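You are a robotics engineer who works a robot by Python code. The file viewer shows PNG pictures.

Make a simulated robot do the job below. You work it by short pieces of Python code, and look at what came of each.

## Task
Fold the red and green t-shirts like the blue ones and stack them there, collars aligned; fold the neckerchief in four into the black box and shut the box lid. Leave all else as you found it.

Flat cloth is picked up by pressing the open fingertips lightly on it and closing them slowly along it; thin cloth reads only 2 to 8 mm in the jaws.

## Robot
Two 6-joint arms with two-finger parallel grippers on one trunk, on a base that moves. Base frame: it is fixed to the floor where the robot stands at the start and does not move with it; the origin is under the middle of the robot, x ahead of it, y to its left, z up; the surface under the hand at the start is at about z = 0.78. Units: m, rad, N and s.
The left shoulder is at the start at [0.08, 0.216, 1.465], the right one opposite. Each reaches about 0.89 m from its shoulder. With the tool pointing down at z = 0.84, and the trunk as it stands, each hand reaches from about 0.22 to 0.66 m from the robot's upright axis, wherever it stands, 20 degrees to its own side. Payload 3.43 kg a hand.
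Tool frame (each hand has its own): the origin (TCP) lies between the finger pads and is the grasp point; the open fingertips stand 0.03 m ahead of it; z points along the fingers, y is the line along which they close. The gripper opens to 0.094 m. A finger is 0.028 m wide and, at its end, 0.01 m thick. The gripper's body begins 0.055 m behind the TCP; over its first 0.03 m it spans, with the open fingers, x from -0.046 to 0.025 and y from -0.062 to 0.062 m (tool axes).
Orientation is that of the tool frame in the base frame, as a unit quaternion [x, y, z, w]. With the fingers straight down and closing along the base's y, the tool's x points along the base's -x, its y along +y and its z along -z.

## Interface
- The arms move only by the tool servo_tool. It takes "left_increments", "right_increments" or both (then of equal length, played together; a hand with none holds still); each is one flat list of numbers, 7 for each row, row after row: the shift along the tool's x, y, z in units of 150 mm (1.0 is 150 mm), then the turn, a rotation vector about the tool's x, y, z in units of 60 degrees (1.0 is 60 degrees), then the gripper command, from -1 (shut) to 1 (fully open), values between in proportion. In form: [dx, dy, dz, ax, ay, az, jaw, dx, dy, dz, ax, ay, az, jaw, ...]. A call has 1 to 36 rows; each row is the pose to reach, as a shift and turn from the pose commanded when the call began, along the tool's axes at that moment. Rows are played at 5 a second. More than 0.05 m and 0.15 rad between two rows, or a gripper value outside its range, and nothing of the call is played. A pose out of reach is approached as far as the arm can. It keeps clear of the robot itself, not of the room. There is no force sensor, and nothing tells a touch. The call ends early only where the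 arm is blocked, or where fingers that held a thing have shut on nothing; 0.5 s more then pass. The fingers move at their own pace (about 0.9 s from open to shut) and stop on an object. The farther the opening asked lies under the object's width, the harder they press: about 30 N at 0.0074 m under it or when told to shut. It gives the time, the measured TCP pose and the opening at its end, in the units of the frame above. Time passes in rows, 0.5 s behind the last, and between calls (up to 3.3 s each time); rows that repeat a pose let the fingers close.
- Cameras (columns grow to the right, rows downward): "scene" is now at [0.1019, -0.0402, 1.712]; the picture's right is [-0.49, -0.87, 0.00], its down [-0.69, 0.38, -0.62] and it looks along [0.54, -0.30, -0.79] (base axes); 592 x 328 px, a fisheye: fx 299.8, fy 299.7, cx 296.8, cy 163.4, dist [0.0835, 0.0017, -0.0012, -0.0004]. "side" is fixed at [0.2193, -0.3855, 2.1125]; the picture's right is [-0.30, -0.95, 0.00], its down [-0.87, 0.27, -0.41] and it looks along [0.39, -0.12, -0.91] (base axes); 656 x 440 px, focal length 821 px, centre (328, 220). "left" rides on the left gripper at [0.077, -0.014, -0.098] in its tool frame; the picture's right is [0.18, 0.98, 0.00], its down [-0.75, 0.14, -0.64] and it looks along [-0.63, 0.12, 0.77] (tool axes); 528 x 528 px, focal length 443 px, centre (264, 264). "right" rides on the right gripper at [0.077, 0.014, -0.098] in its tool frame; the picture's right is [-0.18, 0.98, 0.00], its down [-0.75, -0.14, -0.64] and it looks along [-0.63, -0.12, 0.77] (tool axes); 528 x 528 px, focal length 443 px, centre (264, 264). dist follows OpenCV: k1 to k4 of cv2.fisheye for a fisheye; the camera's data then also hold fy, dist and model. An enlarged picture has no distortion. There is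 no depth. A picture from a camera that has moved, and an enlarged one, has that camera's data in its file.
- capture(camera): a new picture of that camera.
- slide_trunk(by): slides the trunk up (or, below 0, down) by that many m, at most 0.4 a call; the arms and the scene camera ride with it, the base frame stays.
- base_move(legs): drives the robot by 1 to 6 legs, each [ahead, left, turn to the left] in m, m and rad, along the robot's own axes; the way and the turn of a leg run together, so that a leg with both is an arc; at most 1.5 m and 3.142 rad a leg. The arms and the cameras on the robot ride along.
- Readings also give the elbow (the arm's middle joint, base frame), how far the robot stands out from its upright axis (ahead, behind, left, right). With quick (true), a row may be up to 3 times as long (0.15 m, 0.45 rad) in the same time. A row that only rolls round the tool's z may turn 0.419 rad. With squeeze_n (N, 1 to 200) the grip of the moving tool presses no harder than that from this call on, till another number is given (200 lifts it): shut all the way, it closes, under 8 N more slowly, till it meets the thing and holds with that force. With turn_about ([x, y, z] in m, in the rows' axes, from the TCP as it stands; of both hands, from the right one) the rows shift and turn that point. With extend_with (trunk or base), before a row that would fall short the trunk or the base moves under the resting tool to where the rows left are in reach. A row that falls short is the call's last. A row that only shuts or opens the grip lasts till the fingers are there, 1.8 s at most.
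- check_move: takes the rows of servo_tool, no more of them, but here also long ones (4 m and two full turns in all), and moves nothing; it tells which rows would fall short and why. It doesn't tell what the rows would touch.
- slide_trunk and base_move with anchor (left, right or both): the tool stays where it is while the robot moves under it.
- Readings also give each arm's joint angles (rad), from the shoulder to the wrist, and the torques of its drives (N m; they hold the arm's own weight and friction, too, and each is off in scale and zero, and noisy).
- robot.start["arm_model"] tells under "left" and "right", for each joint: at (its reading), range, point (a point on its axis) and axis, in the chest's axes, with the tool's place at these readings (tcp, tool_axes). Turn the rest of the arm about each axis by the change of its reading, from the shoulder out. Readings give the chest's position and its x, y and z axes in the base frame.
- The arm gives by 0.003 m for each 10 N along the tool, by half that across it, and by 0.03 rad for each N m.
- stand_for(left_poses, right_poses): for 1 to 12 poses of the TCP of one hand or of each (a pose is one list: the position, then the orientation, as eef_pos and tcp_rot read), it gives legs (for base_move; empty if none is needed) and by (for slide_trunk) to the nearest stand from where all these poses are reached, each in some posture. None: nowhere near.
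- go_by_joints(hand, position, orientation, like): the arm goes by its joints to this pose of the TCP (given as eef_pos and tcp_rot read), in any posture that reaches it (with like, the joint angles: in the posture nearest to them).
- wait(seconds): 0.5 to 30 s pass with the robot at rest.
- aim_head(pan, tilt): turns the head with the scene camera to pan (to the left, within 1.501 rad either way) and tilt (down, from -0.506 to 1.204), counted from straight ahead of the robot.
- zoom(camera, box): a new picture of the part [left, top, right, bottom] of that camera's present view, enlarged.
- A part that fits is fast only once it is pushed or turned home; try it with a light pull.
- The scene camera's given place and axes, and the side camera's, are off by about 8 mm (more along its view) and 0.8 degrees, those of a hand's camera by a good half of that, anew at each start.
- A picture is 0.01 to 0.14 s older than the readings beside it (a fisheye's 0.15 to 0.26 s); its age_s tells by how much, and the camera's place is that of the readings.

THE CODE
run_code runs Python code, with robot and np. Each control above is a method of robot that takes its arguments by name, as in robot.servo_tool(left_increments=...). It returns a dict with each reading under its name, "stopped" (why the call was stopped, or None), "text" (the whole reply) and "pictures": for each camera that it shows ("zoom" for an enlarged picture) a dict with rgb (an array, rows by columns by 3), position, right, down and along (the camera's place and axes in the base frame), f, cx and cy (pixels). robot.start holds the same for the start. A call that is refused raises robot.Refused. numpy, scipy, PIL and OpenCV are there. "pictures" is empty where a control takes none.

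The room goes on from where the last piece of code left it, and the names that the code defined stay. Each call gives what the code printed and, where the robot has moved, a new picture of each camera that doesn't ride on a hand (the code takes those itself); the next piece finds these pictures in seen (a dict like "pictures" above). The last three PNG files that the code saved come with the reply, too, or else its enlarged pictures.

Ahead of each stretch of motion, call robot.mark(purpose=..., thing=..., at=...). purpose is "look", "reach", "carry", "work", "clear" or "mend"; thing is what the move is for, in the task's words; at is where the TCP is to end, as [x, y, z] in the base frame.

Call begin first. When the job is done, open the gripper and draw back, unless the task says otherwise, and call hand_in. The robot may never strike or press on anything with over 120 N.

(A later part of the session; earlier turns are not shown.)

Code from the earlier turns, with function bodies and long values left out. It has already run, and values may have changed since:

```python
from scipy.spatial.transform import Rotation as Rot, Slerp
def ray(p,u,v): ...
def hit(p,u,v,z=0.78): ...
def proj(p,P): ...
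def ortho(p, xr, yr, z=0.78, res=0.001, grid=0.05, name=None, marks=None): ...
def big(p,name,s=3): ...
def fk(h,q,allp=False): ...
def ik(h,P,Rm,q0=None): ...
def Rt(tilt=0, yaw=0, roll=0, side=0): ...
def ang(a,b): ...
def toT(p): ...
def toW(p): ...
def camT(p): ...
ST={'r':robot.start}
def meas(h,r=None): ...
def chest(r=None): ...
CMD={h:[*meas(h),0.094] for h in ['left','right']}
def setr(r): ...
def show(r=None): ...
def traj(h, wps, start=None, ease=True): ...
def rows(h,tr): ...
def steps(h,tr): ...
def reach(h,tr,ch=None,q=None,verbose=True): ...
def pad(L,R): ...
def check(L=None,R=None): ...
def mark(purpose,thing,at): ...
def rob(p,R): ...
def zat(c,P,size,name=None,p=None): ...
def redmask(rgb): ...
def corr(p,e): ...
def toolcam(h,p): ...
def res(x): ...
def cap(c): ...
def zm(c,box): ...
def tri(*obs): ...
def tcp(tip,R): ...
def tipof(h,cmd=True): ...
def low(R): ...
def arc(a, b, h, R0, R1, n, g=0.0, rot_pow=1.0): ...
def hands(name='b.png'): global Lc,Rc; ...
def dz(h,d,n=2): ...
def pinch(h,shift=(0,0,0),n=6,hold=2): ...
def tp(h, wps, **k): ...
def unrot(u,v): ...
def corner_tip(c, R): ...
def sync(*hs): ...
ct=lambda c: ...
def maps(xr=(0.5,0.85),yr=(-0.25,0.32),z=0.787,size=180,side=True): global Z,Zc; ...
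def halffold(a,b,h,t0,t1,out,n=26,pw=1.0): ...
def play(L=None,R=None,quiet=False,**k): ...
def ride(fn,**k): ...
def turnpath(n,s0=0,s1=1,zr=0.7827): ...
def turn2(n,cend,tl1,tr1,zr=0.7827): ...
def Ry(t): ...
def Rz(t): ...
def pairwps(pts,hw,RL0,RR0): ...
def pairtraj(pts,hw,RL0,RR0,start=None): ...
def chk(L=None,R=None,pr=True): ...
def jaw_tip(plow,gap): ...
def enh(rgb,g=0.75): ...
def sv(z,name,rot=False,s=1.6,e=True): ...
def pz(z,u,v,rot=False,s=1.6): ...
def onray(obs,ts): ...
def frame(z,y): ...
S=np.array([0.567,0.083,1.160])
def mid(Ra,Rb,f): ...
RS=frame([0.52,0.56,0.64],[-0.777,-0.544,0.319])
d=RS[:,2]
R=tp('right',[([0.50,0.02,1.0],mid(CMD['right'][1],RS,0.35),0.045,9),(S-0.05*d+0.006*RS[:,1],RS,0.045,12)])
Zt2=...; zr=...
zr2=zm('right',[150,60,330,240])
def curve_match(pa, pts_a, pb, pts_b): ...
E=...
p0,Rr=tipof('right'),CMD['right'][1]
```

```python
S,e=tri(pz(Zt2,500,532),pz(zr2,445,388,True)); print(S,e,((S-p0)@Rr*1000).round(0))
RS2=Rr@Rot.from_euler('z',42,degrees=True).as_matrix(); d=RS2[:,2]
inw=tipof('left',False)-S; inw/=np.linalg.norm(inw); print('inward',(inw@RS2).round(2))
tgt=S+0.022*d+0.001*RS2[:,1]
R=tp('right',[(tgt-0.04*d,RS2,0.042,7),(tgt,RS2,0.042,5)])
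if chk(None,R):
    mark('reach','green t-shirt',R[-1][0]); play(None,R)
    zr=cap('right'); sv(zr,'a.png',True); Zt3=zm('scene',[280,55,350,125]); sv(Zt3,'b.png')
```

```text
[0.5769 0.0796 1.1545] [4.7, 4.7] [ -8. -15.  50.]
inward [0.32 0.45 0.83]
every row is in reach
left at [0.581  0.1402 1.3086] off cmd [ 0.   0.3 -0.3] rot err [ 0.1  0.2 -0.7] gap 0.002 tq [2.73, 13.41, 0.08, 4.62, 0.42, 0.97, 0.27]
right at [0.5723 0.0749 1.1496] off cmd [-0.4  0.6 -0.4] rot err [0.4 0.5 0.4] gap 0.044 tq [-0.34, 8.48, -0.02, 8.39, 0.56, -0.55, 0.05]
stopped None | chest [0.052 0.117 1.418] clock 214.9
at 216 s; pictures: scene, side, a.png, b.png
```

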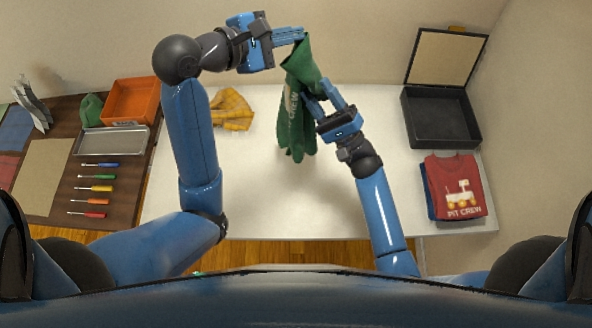

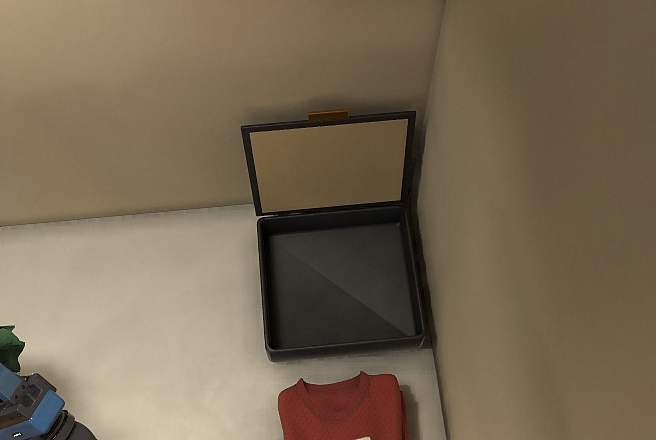

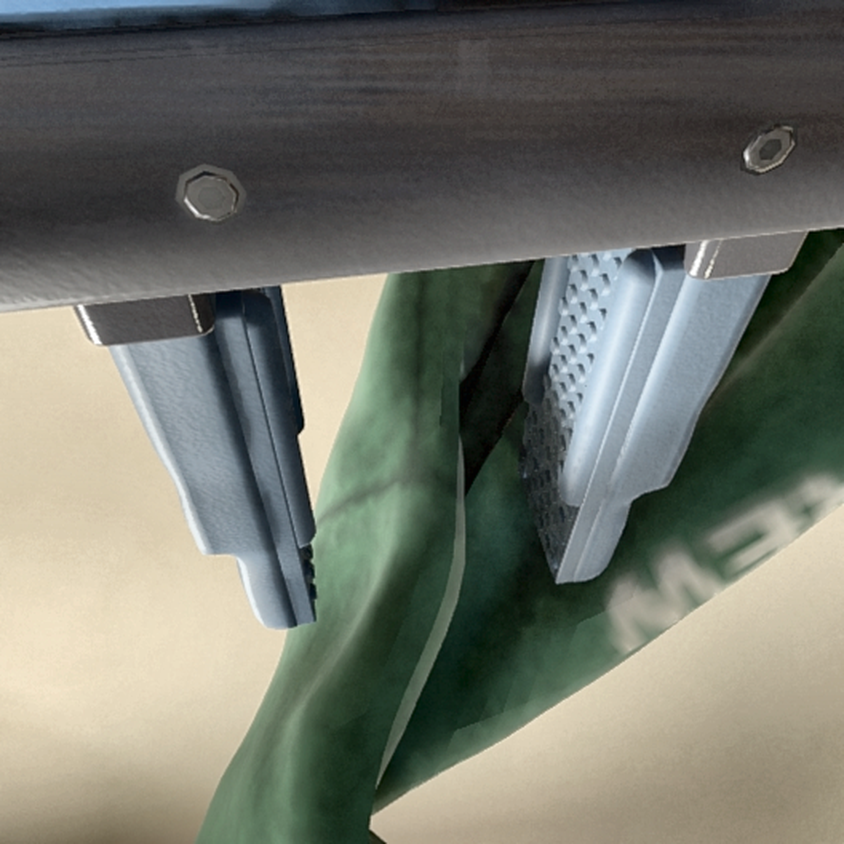

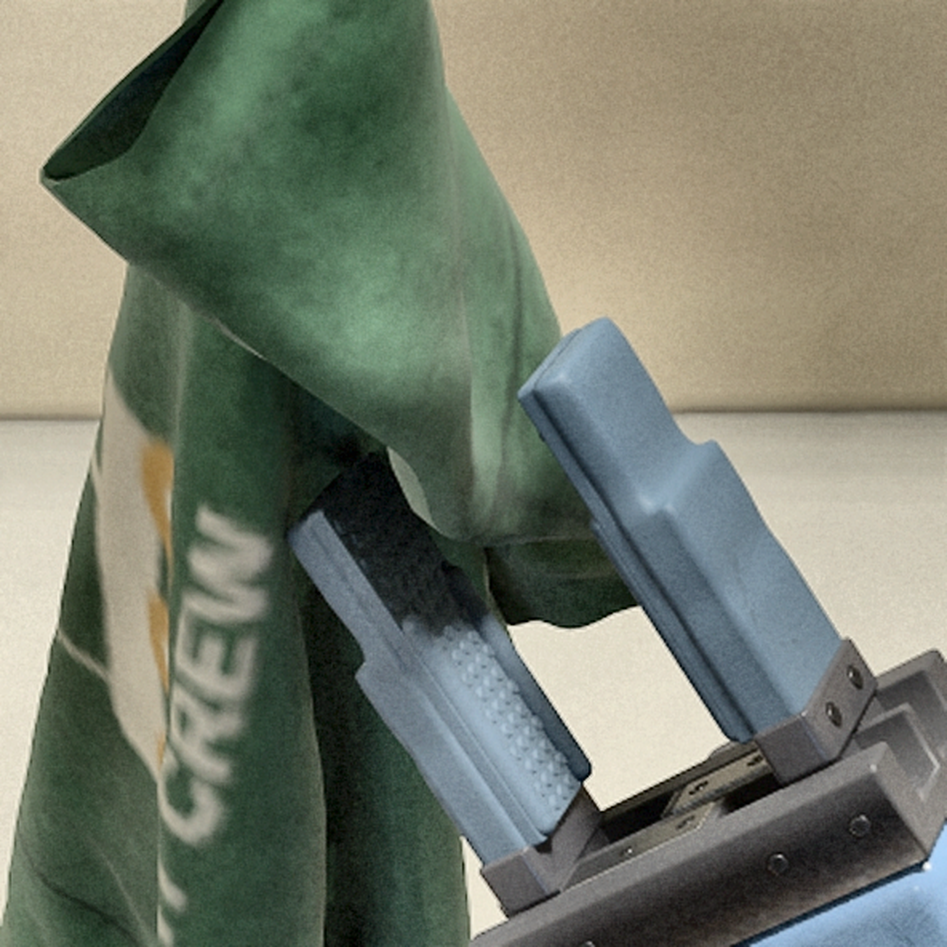

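```python
play(None,pinch('right',n=4))
if ST['r']['right_finger_gap']>0.0015:
    Rf=Ry(70)@Rt(0,90); Rs=CMD['right'][1]; Rl=CMD['left'][1]
    print(np.degrees(np.linalg.norm(Rot.from_matrix(Rf@Rs.T).as_rotvec())),mid(Rs,Rf,0.45).round(2))
    R=tp('right',[([0.59,0.04,1.245],mid(Rs,Rf,0.4),0,9),(None,mid(Rs,Rf,0.5),0,4),([0.62,0.0,1.31],Rf,0,12)])
    L=tp('left',[([0.615,0.16,1.24],mid(Rl,Rt(55,-50,-125),1.0),0,9),([0.612,0.165,1.24],None,0.03,3),([0.56,0.25,1.25],None,0.045,6),([0.50,0.27,1.15],Rt(65,-45,-100),0.045,7)])
    b,qs=reach('right',R); print(qs[::4].round(2)); reach('left',L); ok=chk(L,R)
```

```text
left at [0.5811 0.1402 1.3086] off cmd [ 0.1  0.3 -0.3] rot err [ 0.1  0.2 -0.7] gap 0.002 tq [2.62, 14.01, 0.07, 4.63, 0.45, 0.98, 0.18]
right at [0.5727 0.0747 1.1499] off cmd [ 0.   0.4 -0.1] rot err [0.4 0.5 0.4] gap 0.003 tq [-0.53, 8.33, -0.08, 8.38, 0.63, -0.59, 0.03]
stopped None | chest [0.052 0.117 1.418] clock 228.3
149.4339683890597 [[-0.45  0.17  0.88]
 [-0.36 -0.93 -0.01]
 [ 0.82 -0.32  0.48]]
right rows 25 steps (np.float64(0.014), np.float64(0.157)) unreached [(4, np.float64(0.012)), (5, np.float64(0.024)), (6, np.float64(0.035)), (7, np.float64(0.042)), (8, np.float64(0.048)), (9, np.float64(0.053)), (10, np.float64(0.056))] q end [-0.35  0.37  0.    2.51  2.81  1.67  1.66] max dq 1.55
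[[-0.17 -0.05  0.    1.63  2.53 -0.9  -0.19]
 [-0.24 -0.13  0.    1.84  2.84 -0.62 -0.04]
 [-0.24 -0.2   0.    2.13  2.84 -0.15  0.44]
 [-0.55 -0.16  0.    2.14  1.41  0.55  1.98]
 [-0.59 -0.06  0.    2.32  2.07  0.85  1.65]
 [-0.47  0.2   0.    2.49  2.59  1.38  1.57]
 [-0.35  0.37  0.    2.51  2.81  1.67  1.66]]
left rows 25 steps (np.float64(0.025), np.float64(0.093)) unreached [(17, np.float64(0.002))] q end [ 0.37 -0.15  0.    2.49  0.98 -1.61  1.03] max dq 0.18
right hand would fall short: row 5, 6, 7, 8, 9, 10, 11, 12, 13, 14, 15, 16, 17, 18, 19, 20, 21, 22, 23, 24, 25 (row 5: joint 4 at its end (1 is at the shoulder); short by 0.006 m and 0.087 rad; another posture of the arm reaches the last pose; with extend_with the robot looks for a place from which the rows are in reach)
at 228 s; pictures: scene, side
```

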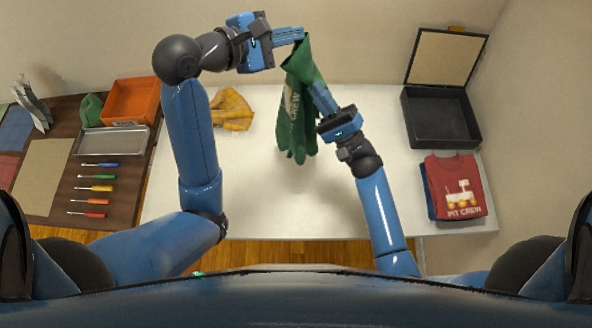

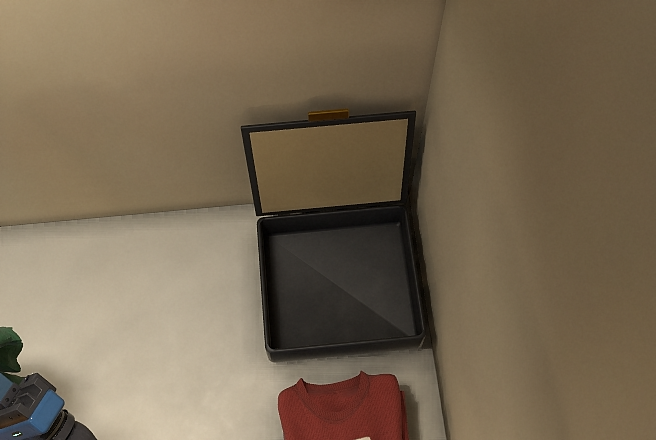

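```python
def qnow(h): return np.array(ST['r'][h+'_joint angles'],float)
def iktip(h,tip,R,q0):
    c,C=chest(); q,e=ik(h,C.T@(tcp(tip,R)-c),C.T@R,q0); return q,e
def jrot(h,q0,q1,f):
    c,C=chest(); return C@fk(h,q0+(q1-q0)*f)[1]
def with_rots(tr,Rs):  # replace the rotations of a tip-based path
    return [(tcp(p+0.03*R[:,2],Rn),Rn,g) for (p,R,g),Rn in zip(tr,Rs)]
def fixR(h,Rs,Rend):
    # remove the model's small error at both ends
    n=len(Rs); e0=Rot.from_matrix(CMD[h][1]@Rs[0].T).as_rotvec(); e1=Rot.from_matrix(Rend@Rs[-1].T).as_rotvec()
    return [Rot.from_rotvec(e0*(1-i/(n-1))+e1*i/(n-1)).as_matrix()@R for i,R in enumerate(Rs)][1:]
def sm(t): return 0.3*t+0.7*(3*t*t-2*t**3)
q0=qnow('right'); q1,e=iktip('right',[0.62,0.0,1.31],Rf,[-0.2,0.3,0,2.4,0.3,-1.6,-1.4]); print(q1.round(2),e)
R=tp('right',[([0.59,0.04,1.245],None,0,10),([0.595,0.035,1.26],None,0,4),([0.62,0.0,1.31],None,0,11)])
n=len(R); R=with_rots(R,fixR('right',[jrot('right',q0,q1,sm(i/n)) for i in range(n+1)],Rf))
L=tp('left',[([0.615,0.16,1.24],Rt(58,-50,-125),0,10),([0.612,0.165,1.24],None,0.03,3),([0.57,0.25,1.24],None,0.045,6),([0.52,0.28,1.15],Rt(65,-45,-100),0.045,6)])
b,qs=reach('right',R); print([R[i][1][:,2].round(2) for i in (4,9,13,18)]); reach('left',L); ok=chk(L,R)
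```

```text
[-0.35  0.37  0.    2.51 -0.33 -1.67 -1.48] 7.569983586485458e-07
right rows 25 steps (np.float64(0.015), np.float64(0.219)) unreached [] q end [-0.35  0.37  0.    2.51 -0.33 -1.67 -1.48] max dq 0.17
[array([0.3 , 0.79, 0.54]), array([0.15, 0.98, 0.09]), array([ 0.38,  0.87, -0.31]), array([ 0.79,  0.43, -0.44])]
left rows 25 steps (np.float64(0.026), np.float64(0.101)) unreached [] q end [ 0.38 -0.09  0.    2.43  0.99 -1.61  1.02] max dq 0.19
right hand would fall short: row 19, 20, 21, 22, 23, 24 (row 19: joint 4 at its end (1 is at the shoulder); short by 0.003 m and 1.065 rad; another posture of the arm reaches the last pose; with extend_with the robot looks for a place from which the rows are in reach)
at 228 s; pictures: scene, side
```

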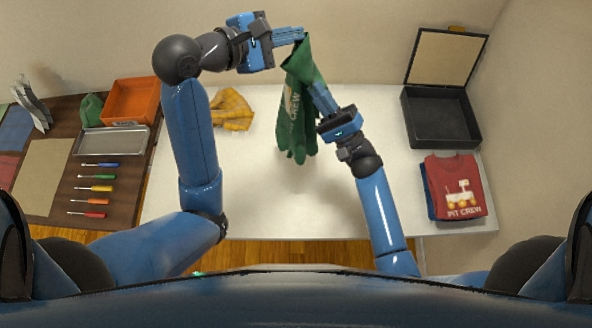

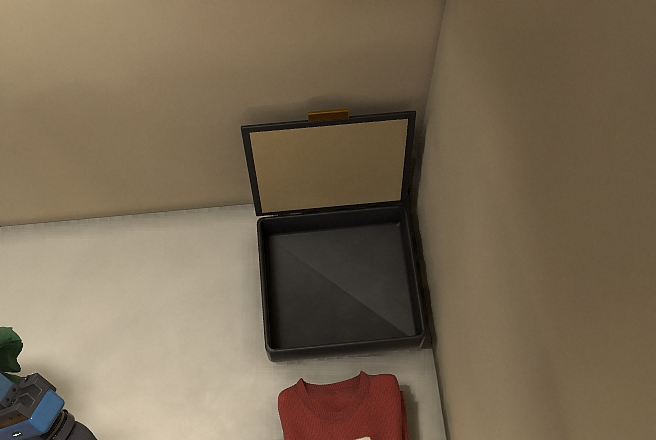

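```python
if chk(L[:13],R[:13]):
    mark('carry','green t-shirt',R[-1][0]); play(L[:13],R[:13],quiet=True)
    if chk(L[13:],R[13:]):
        play(L[13:],R[13:])
Za=zat('scene',[0.62,0.02,1.08],170); sv(Za,'a.png'); hands()
```

```text
every row is in reach
every row is in reach
left at [0.5013 0.3004 1.1629] off cmd [0.5 1.2 0.2] rot err [ 0.1  0.1 -0.6] gap 0.0452 tq [2.17, 6.79, -0.03, 6.56, 0.77, 0.48, 0.34]
right at [5.9280e-01 5.0000e-04 1.3195e+00] off cmd [ 1.   0.5 -0.8] rot err [0.1 0.4 0.1] gap 0.003 tq [-0.77, 12.06, -0.04, 4.64, -0.08, 1.17, -0.06]
stopped None | chest [0.052 0.118 1.418] clock 237.2
at 238 s; pictures: scene, side, a.png, b.png
```

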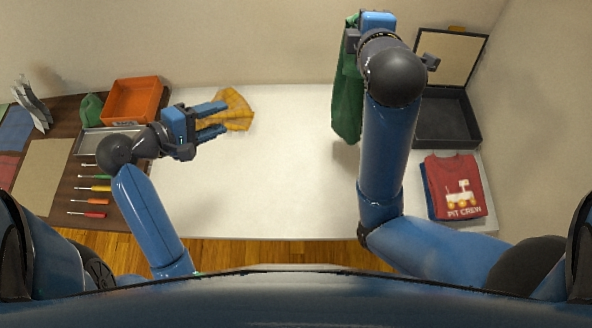

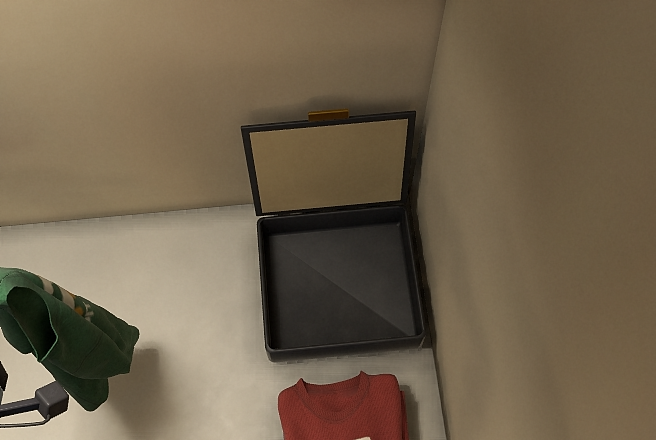

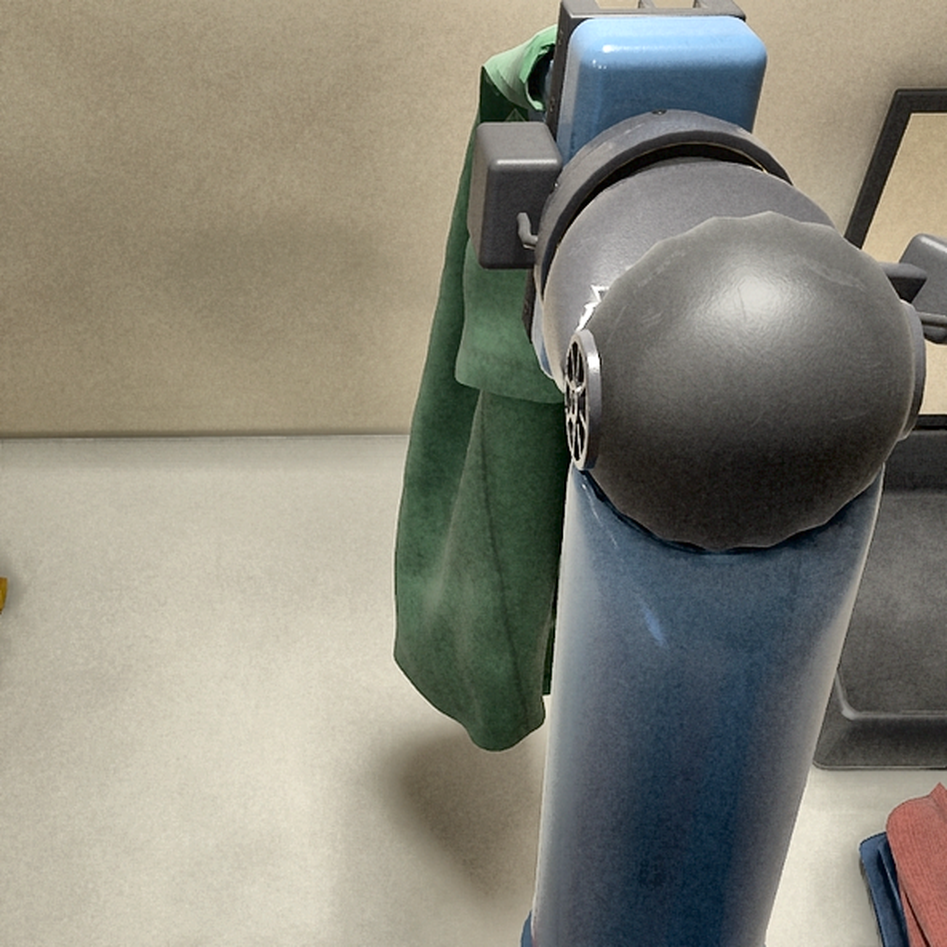

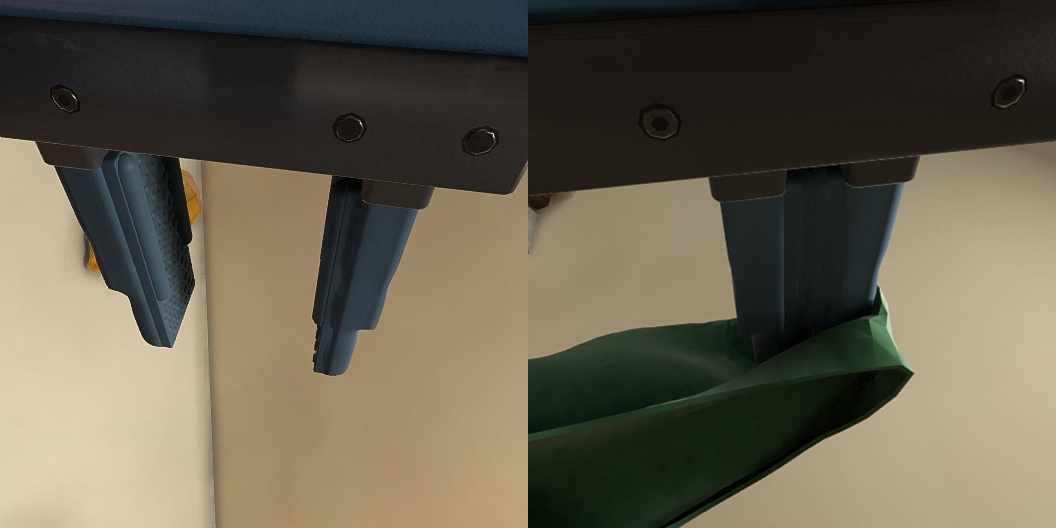

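```python
Zs=zm('side',[0,255,180,425]); sv(Zs,'a.png')
zr=zm('right',[100,0,400,300]); sv(zr,'b.png',True)
Zt=zm('scene',[325,0,395,70]); sv(Zt,'c.png')
```

```text
at 238 s; pictures: a.png, b.png, c.png
```

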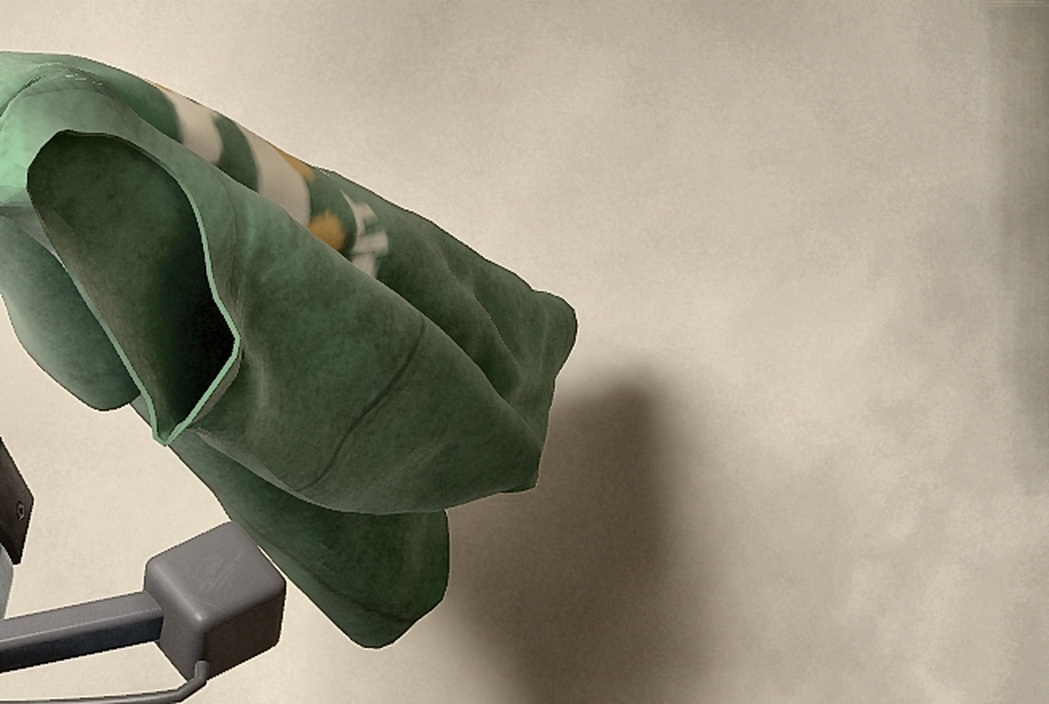

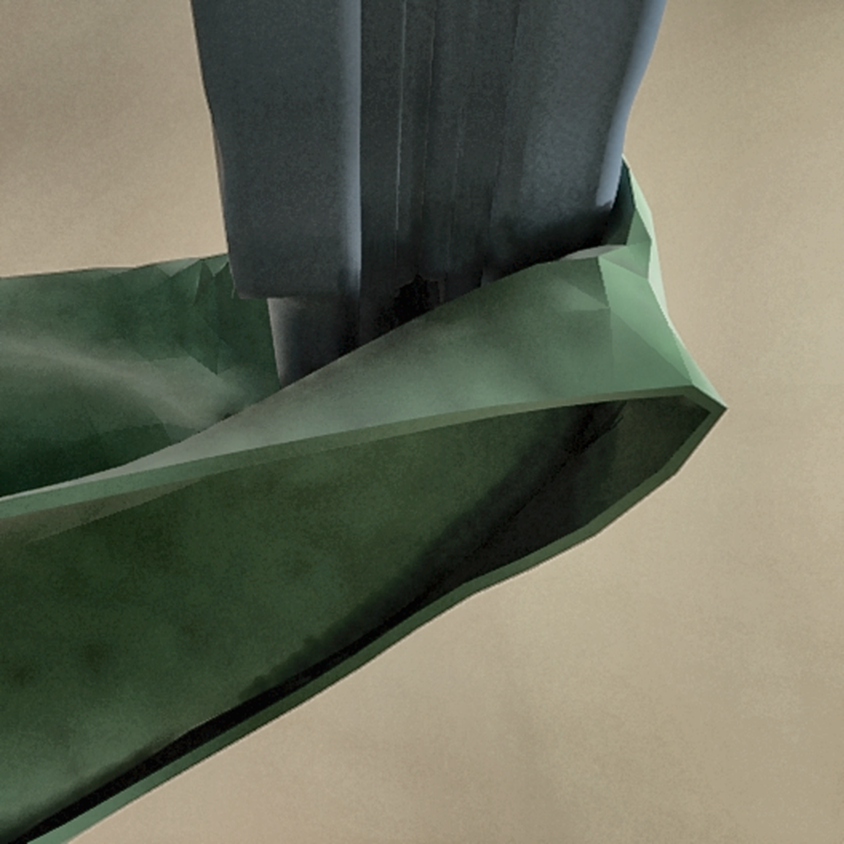

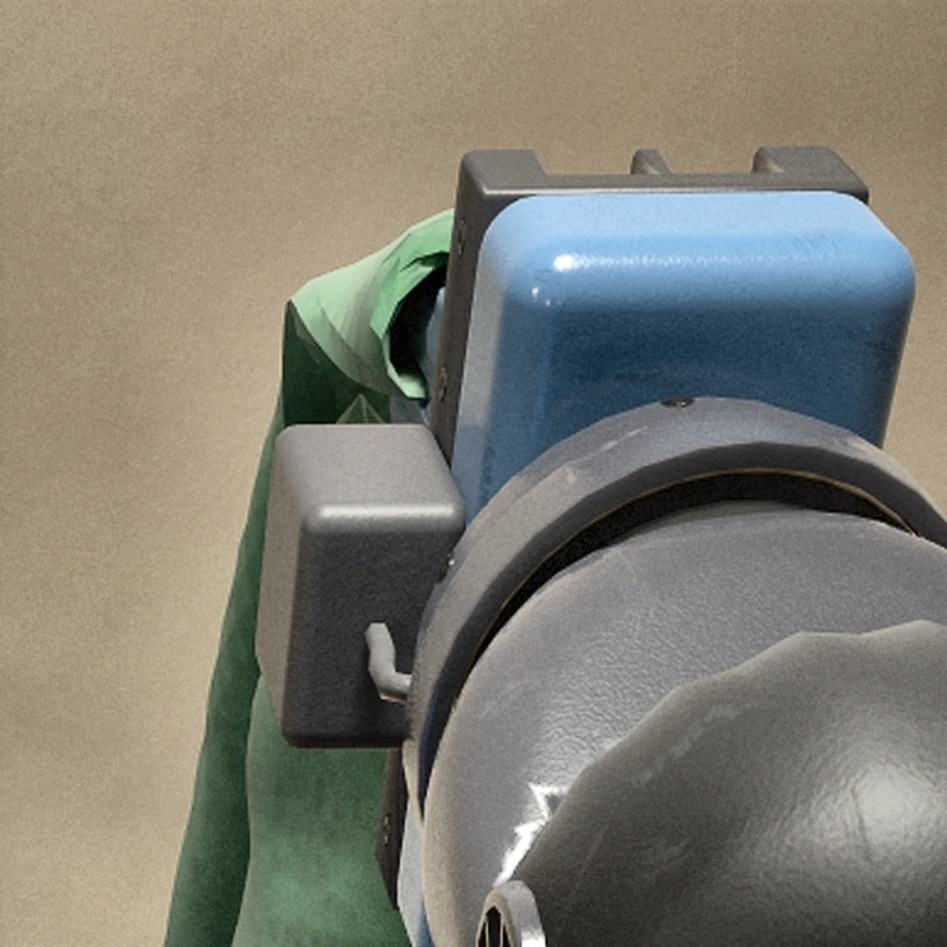

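```python
for cz in (1.418,1.505):
  for u in (0.70,0.76,0.80):
    s=''
    for t in (10,20,30,40,50):
        q,e=ik('right',tcp([u,0.0,1.29],Ry(t)@Rt(0,90))-np.array([0.052,0.118,cz]),Ry(t)@Rt(0,90),qnow('right')); s+=f' {t}:'+('ok' if e<1e-3 else '--')
    print(cz,u,s)
```

```text
1.418 0.7  10:-- 20:-- 30:-- 40:-- 50:ok
1.418 0.76  10:-- 20:-- 30:-- 40:ok 50:ok
1.418 0.8  10:-- 20:-- 30:ok 40:ok 50:ok
1.505 0.7  10:-- 20:-- 30:-- 40:ok 50:ok
1.505 0.76  10:-- 20:-- 30:ok 40:ok 50:ok
1.505 0.8  10:ok 20:ok 30:ok 40:ok 50:ok
at 238 s; pictures: none, as the robot has not moved
```

```python
mark('mend','green t-shirt',[0.79,0.02,1.32])
ride(robot.slide_trunk,by=0.085)
R=tp('right',[([0.73,0.01,1.33],Ry(50)@Rt(0,90),0,8),([0.795,0.01,1.292],Ry(14)@Rt(0,90),0,10)])
b,qs=reach('right',R)
if chk(None,R):
    play(None,R)
Za=zat('scene',[0.78,0.02,1.08],150); sv(Za,'a.png'); hands(); Zs=zm('side',[0,120,200,340]); sv(Zs,'c.png')
```

```text
right rows 18 steps (np.float64(0.021), np.float64(0.084)) unreached [] q end [-0.17  1.07  0.    1.12 -0.05 -1.96 -1.42] max dq 0.12
every row is in reach
left at [0.5017 0.3006 1.2481] off cmd [1.  0.3 0.8] rot err [ 0.1  0.3 -0.6] gap 0.0452 tq [2.99, 6.4, 0.03, 6.12, 0.88, 0.57, 0.24]
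right at [0.7873 0.012  1.3207] off cmd [-0.5  2.  -0.4] rot err [-0.1  0.3  0.4] gap 0.003 tq [-0.39, 22.89, -0.18, 7.34, 0.08, 0.22, 0.02]
stopped None | chest [0.052 0.117 1.503] clock 243.8
at 245 s; pictures: scene, side, a.png, b.png, c.png
```

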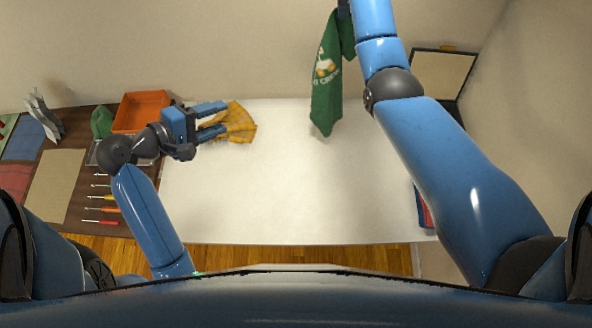

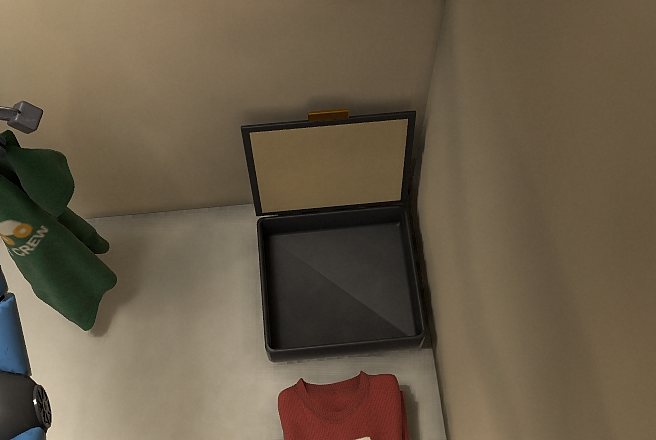

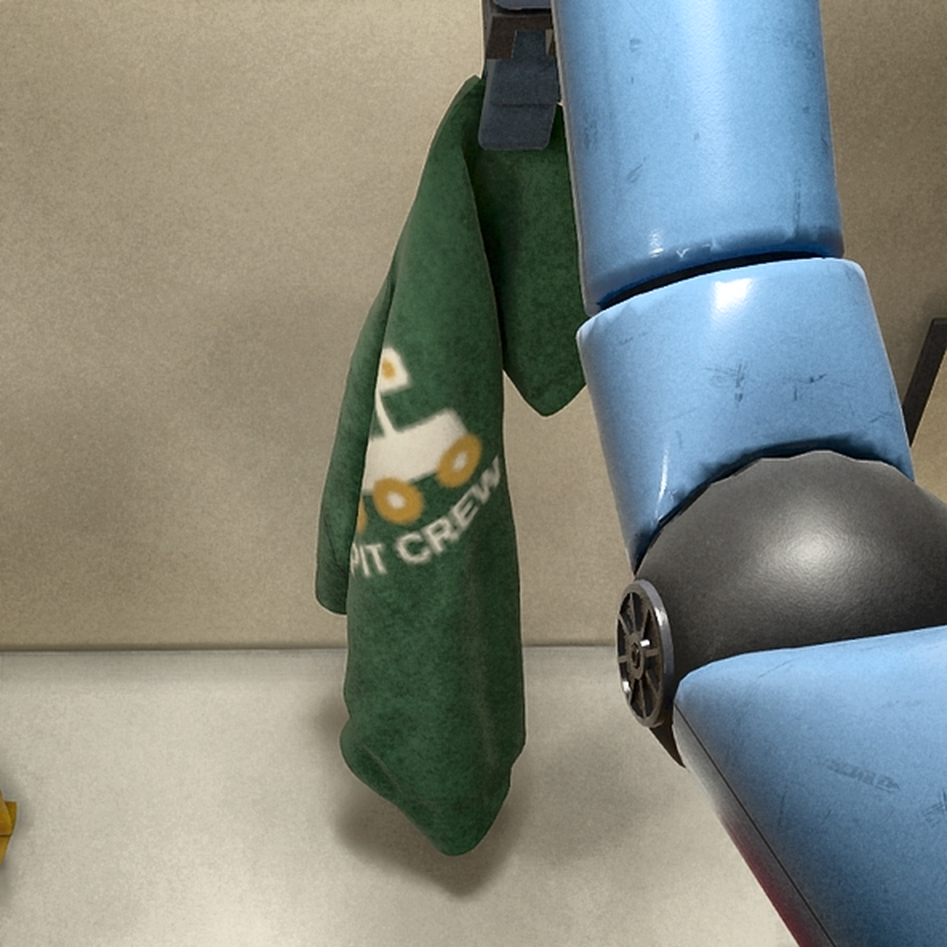

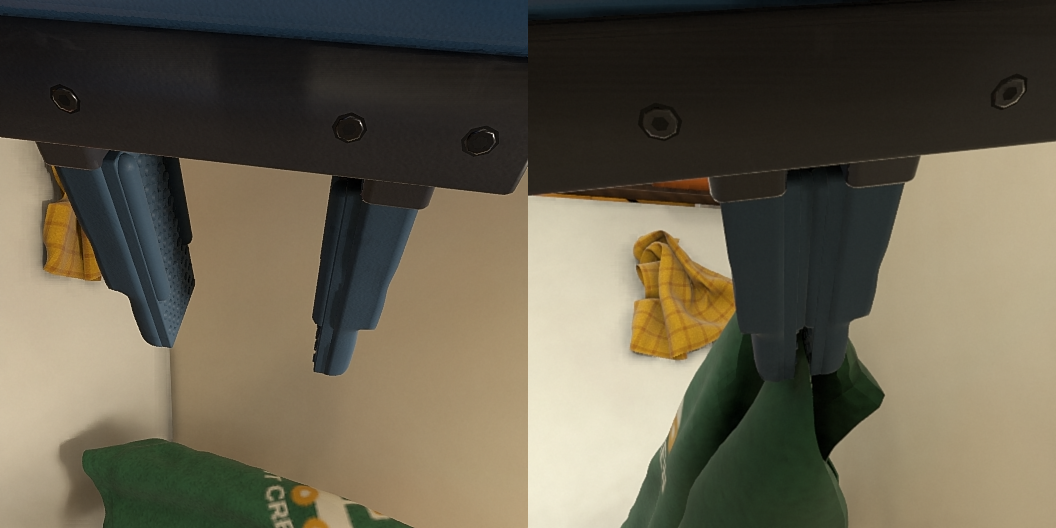

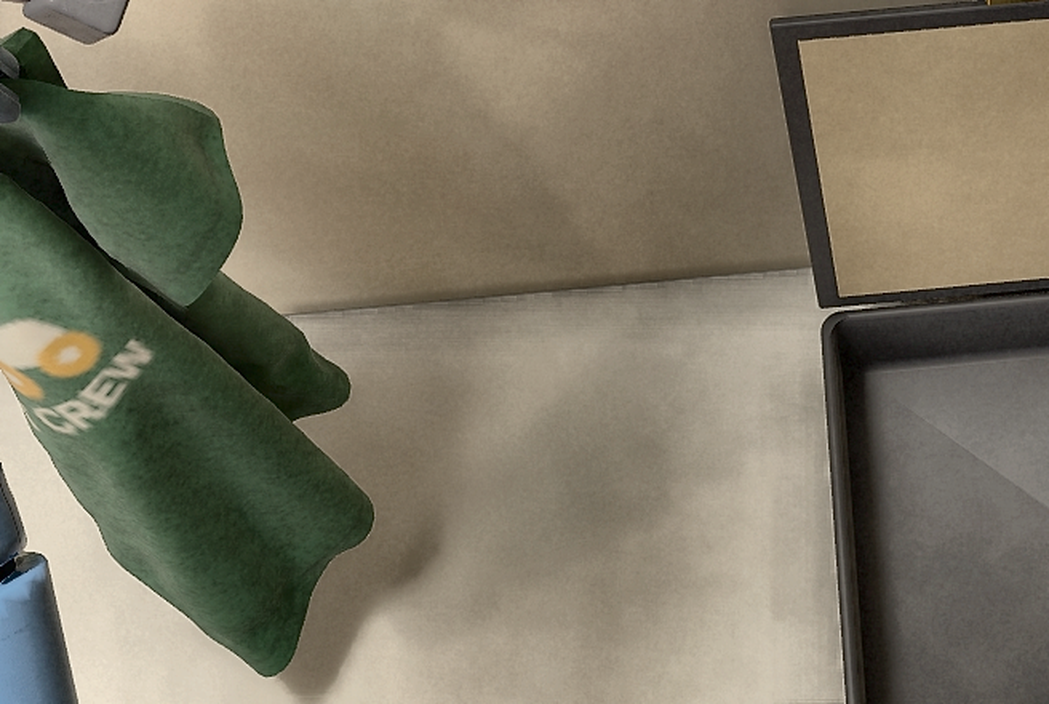

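```python
R=tp('right',[([0.79,0.01,1.292],Ry(18)@Rt(0,160),0,14)])
RLk=Rt(75,-60,-90)
L=tp('left',[([0.66,0.20,1.08],RLk,0.05,14)])
reach('right',R);reach('left',L); print(RLk.round(2))
if chk(L,R):
    mark('reach','green t-shirt',L[-1][0]); play(L,R); setr(robot.wait(seconds=1.5))
Za=zat('scene',[0.78,0.03,1.08],140); sv(Za,'a.png'); zl=cap('left'); sv(zl,'b.png',True); Zs=zm('side',[0,120,200,340]); sv(Zs,'c.png')
```

```text
right rows 14 steps (np.float64(0.001), np.float64(0.13)) unreached [] q end [-0.18  1.01  0.    1.26 -0.06 -1.95 -2.64] max dq 0.13
left rows 14 steps (np.float64(0.024), np.float64(0.043)) unreached [] q end [ 0.15  0.18  0.    1.47  1.26 -1.23  0.18] max dq 0.1
[[-0.87 -0.13  0.48]
 [-0.5   0.22 -0.84]
 [-0.   -0.97 -0.26]]
every row is in reach
left at [0.6449 0.2246 1.0878] off cmd [-0.6 -0.5  0. ] rot err [-0.   0.2 -0.5] gap 0.0512 tq [2.67, 12.51, -0.37, 7.76, 1.19, -0.01, 0.26]
right at [0.781  0.0118 1.3197] off cmd [ 0.3  1.8 -0.8] rot err [0.1 0.2 0.2] gap 0.003 tq [-0.49, 22.43, -0.1, 7.07, 0.04, 0.41, 0.06]
stopped None | chest [0.052 0.118 1.503] clock 252.4
at 254 s; pictures: scene, side, a.png, b.png, c.png
```

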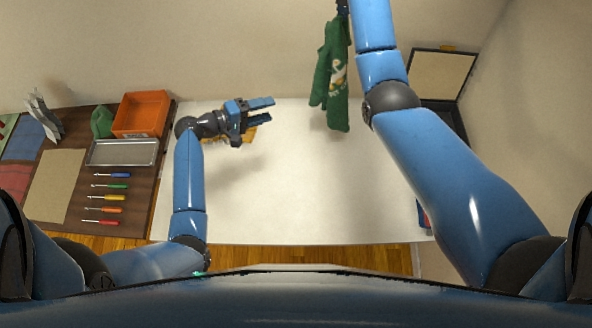

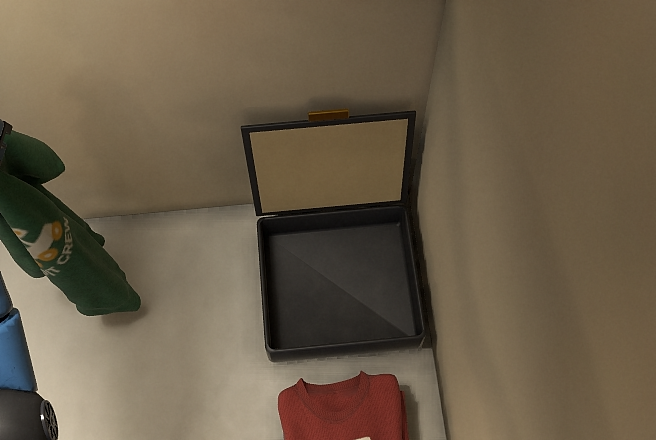

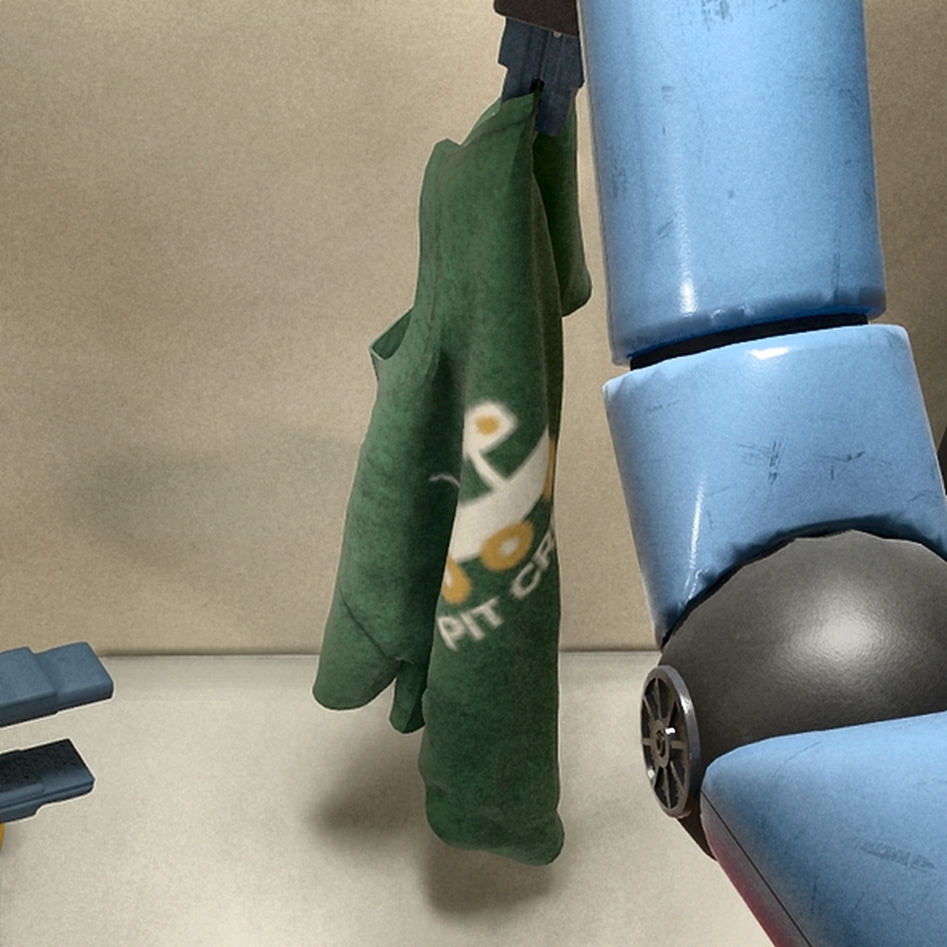

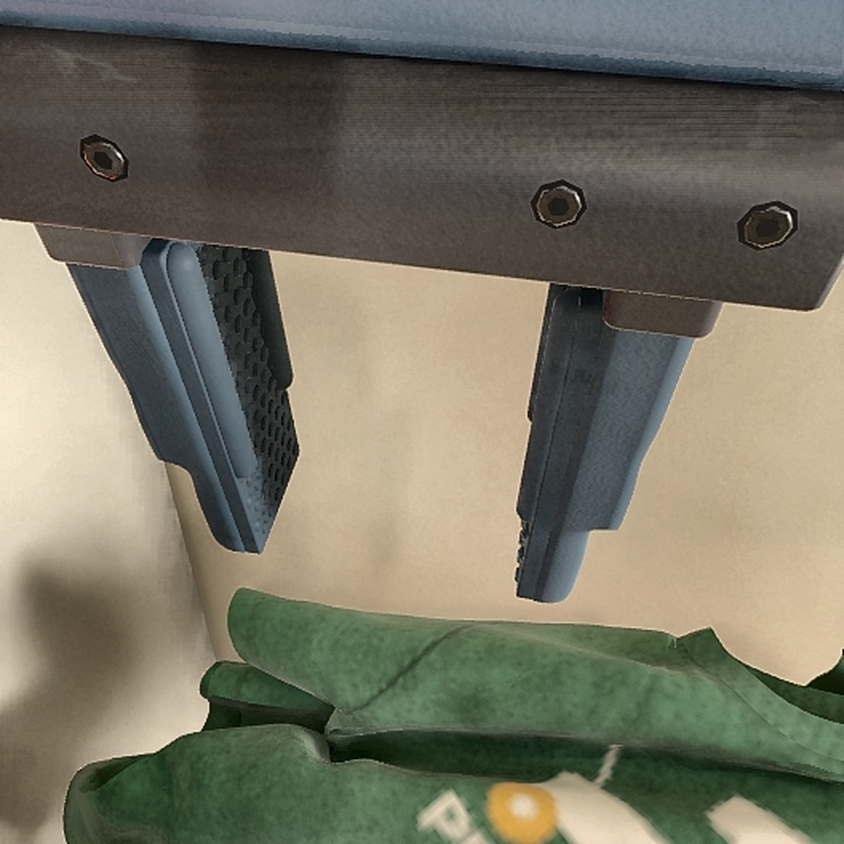

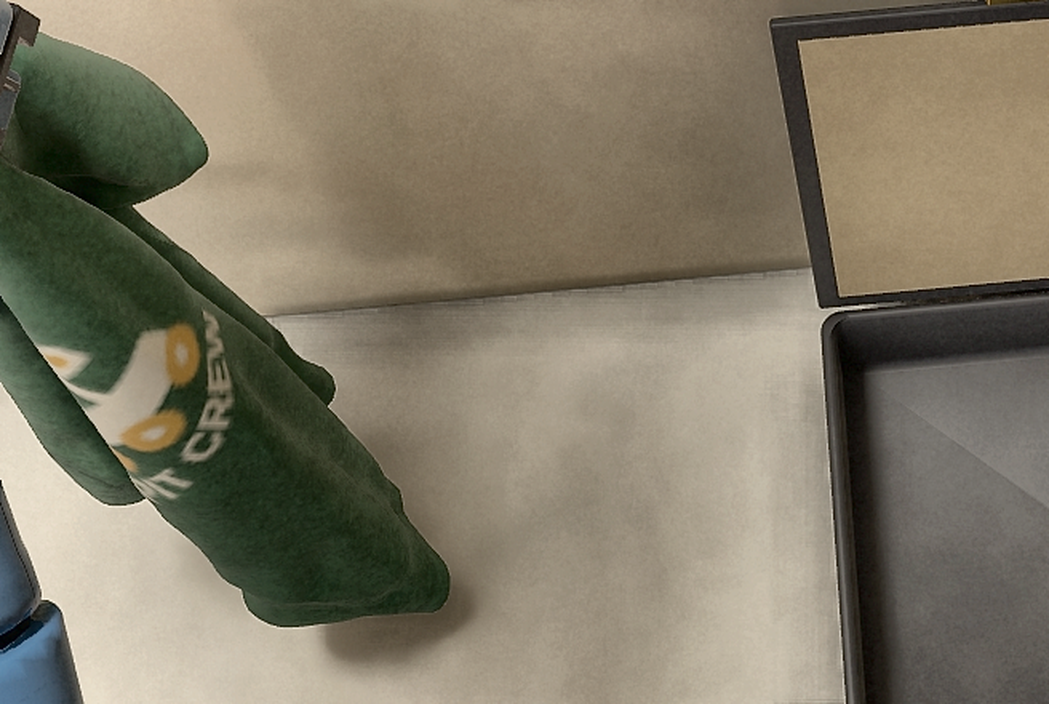

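```python
zl=zm('left',[80,20,400,200]); sv(zl,'a.png',True)
Zt=zm('scene',[295,45,345,115]); sv(Zt,'b.png')
```

```text
at 254 s; pictures: a.png, b.png
```

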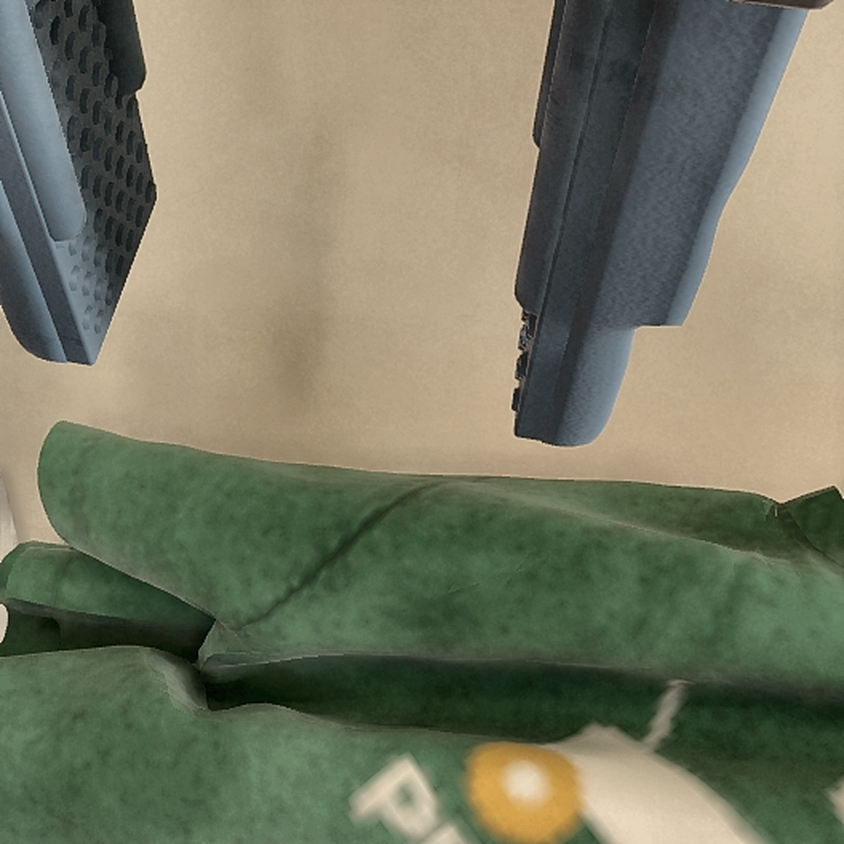

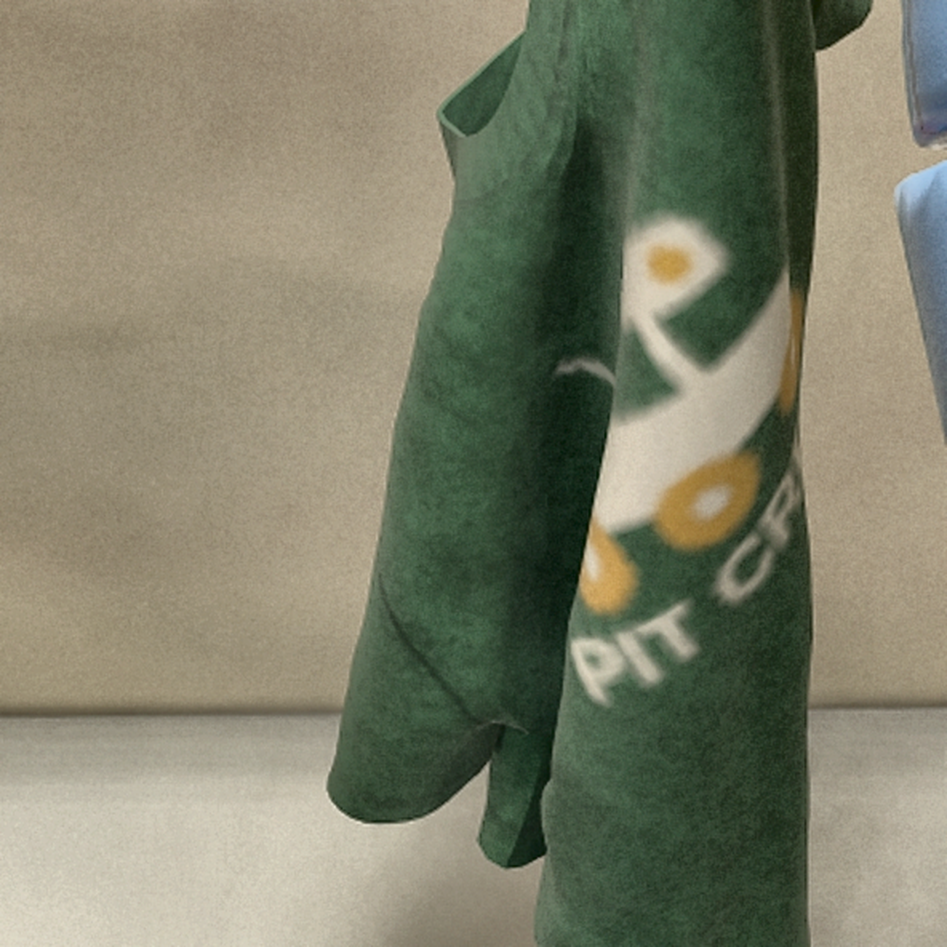

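```python
print('collar pt',tri(pz(Zt,438,110),pz(zl,836,488,True)))
print('armpit',tri(pz(Zt,497,720),pz(zl,213,622,True)))
print('antenna',tri(pz(Zt,556,372),pz(zl,680,682,True)))
E=curve_match(lambda u,v:pz(Zt,u,v),[(381,580),(392,620),(430,665),(470,712)],lambda u,v:pz(zl,u,v,True),[(470,478),(430,485),(380,515),(310,580),(245,625)])
print('cuff',tri(pz(Zt,330,795),pz(zl,55,425,True)),zl['position'])
```

```text
collar pt (array([0.8103, 0.0733, 1.1545]), [1.3, 1.3])
armpit (array([0.7635, 0.0507, 0.9927]), [1.0, 1.0])
antenna (array([0.7669, 0.0447, 1.1157]), [1.0, 1.0])
(381, 580) (array([0.7694, 0.084 , 1.0425]), [0.2, 0.2])
(392, 620) (array([0.7613, 0.0809, 1.0362]), [0.1, 0.1])
(430, 665) (array([0.757 , 0.0707, 1.0239]), [0.1, 0.1])
(470, 712) (array([0.7546, 0.0596, 1.0084]), [0.2, 0.2])
cuff (array([0.7838, 0.0949, 0.9391]), [1.6, 1.6]) [0.53019002 0.26542717 1.13460535]
at 254 s; pictures: none, as the robot has not moved
```

```python
R=tp('right',[([0.72,0.005,1.292],Ry(40)@Rt(0,165),0,9),([0.63,0.0,1.292],Ry(52)@Rt(0,168),0,11)])
RLk=Rt(82,-98,0)
L=tp('left',[([0.64,0.21,1.07],Rt(80,-80,-40),0.06,10),([0.645,0.16,1.065],RLk,0.07,10)])
reach('right',R);reach('left',L)
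if chk(L,R):
    mark('reach','green t-shirt',L[-1][0]); play(L,R); setr(robot.wait(seconds=2))
    Za=zat('scene',[0.63,0.03,1.08],150); sv(Za,'a.png'); zl=cap('left'); sv(zl,'b.png',True)
```

```text
right rows 20 steps (np.float64(0.012), np.float64(0.059)) unreached [] q end [-0.3   0.32  0.    2.35 -0.24 -1.78 -2.79] max dq 0.1
left rows 20 steps (np.float64(0.008), np.float64(0.134)) unreached [] q end [ 0.1   0.78  0.    0.32  1.33 -1.72 -2.07] max dq 0.15
every row is in reach
left at [0.6482 0.189  1.0693] off cmd [-1.  -0.4  0.1] rot err [ 0.   0.2 -0.5] gap 0.0703 tq [2.36, 20.49, -0.53, 5.62, 1.12, -0.66, 0.23]
right at [6.0630e-01 7.0000e-04 1.3113e+00] off cmd [-0.1  0.7  0.8] rot err [0.3 0.6 0.3] gap 0.003 tq [-0.6, 12.73, -0.01, 5.37, -0.07, 1.09, 0.01]
stopped None | chest [0.052 0.118 1.503] clock 259.0
at 261 s; pictures: scene, side, a.png, b.png
```

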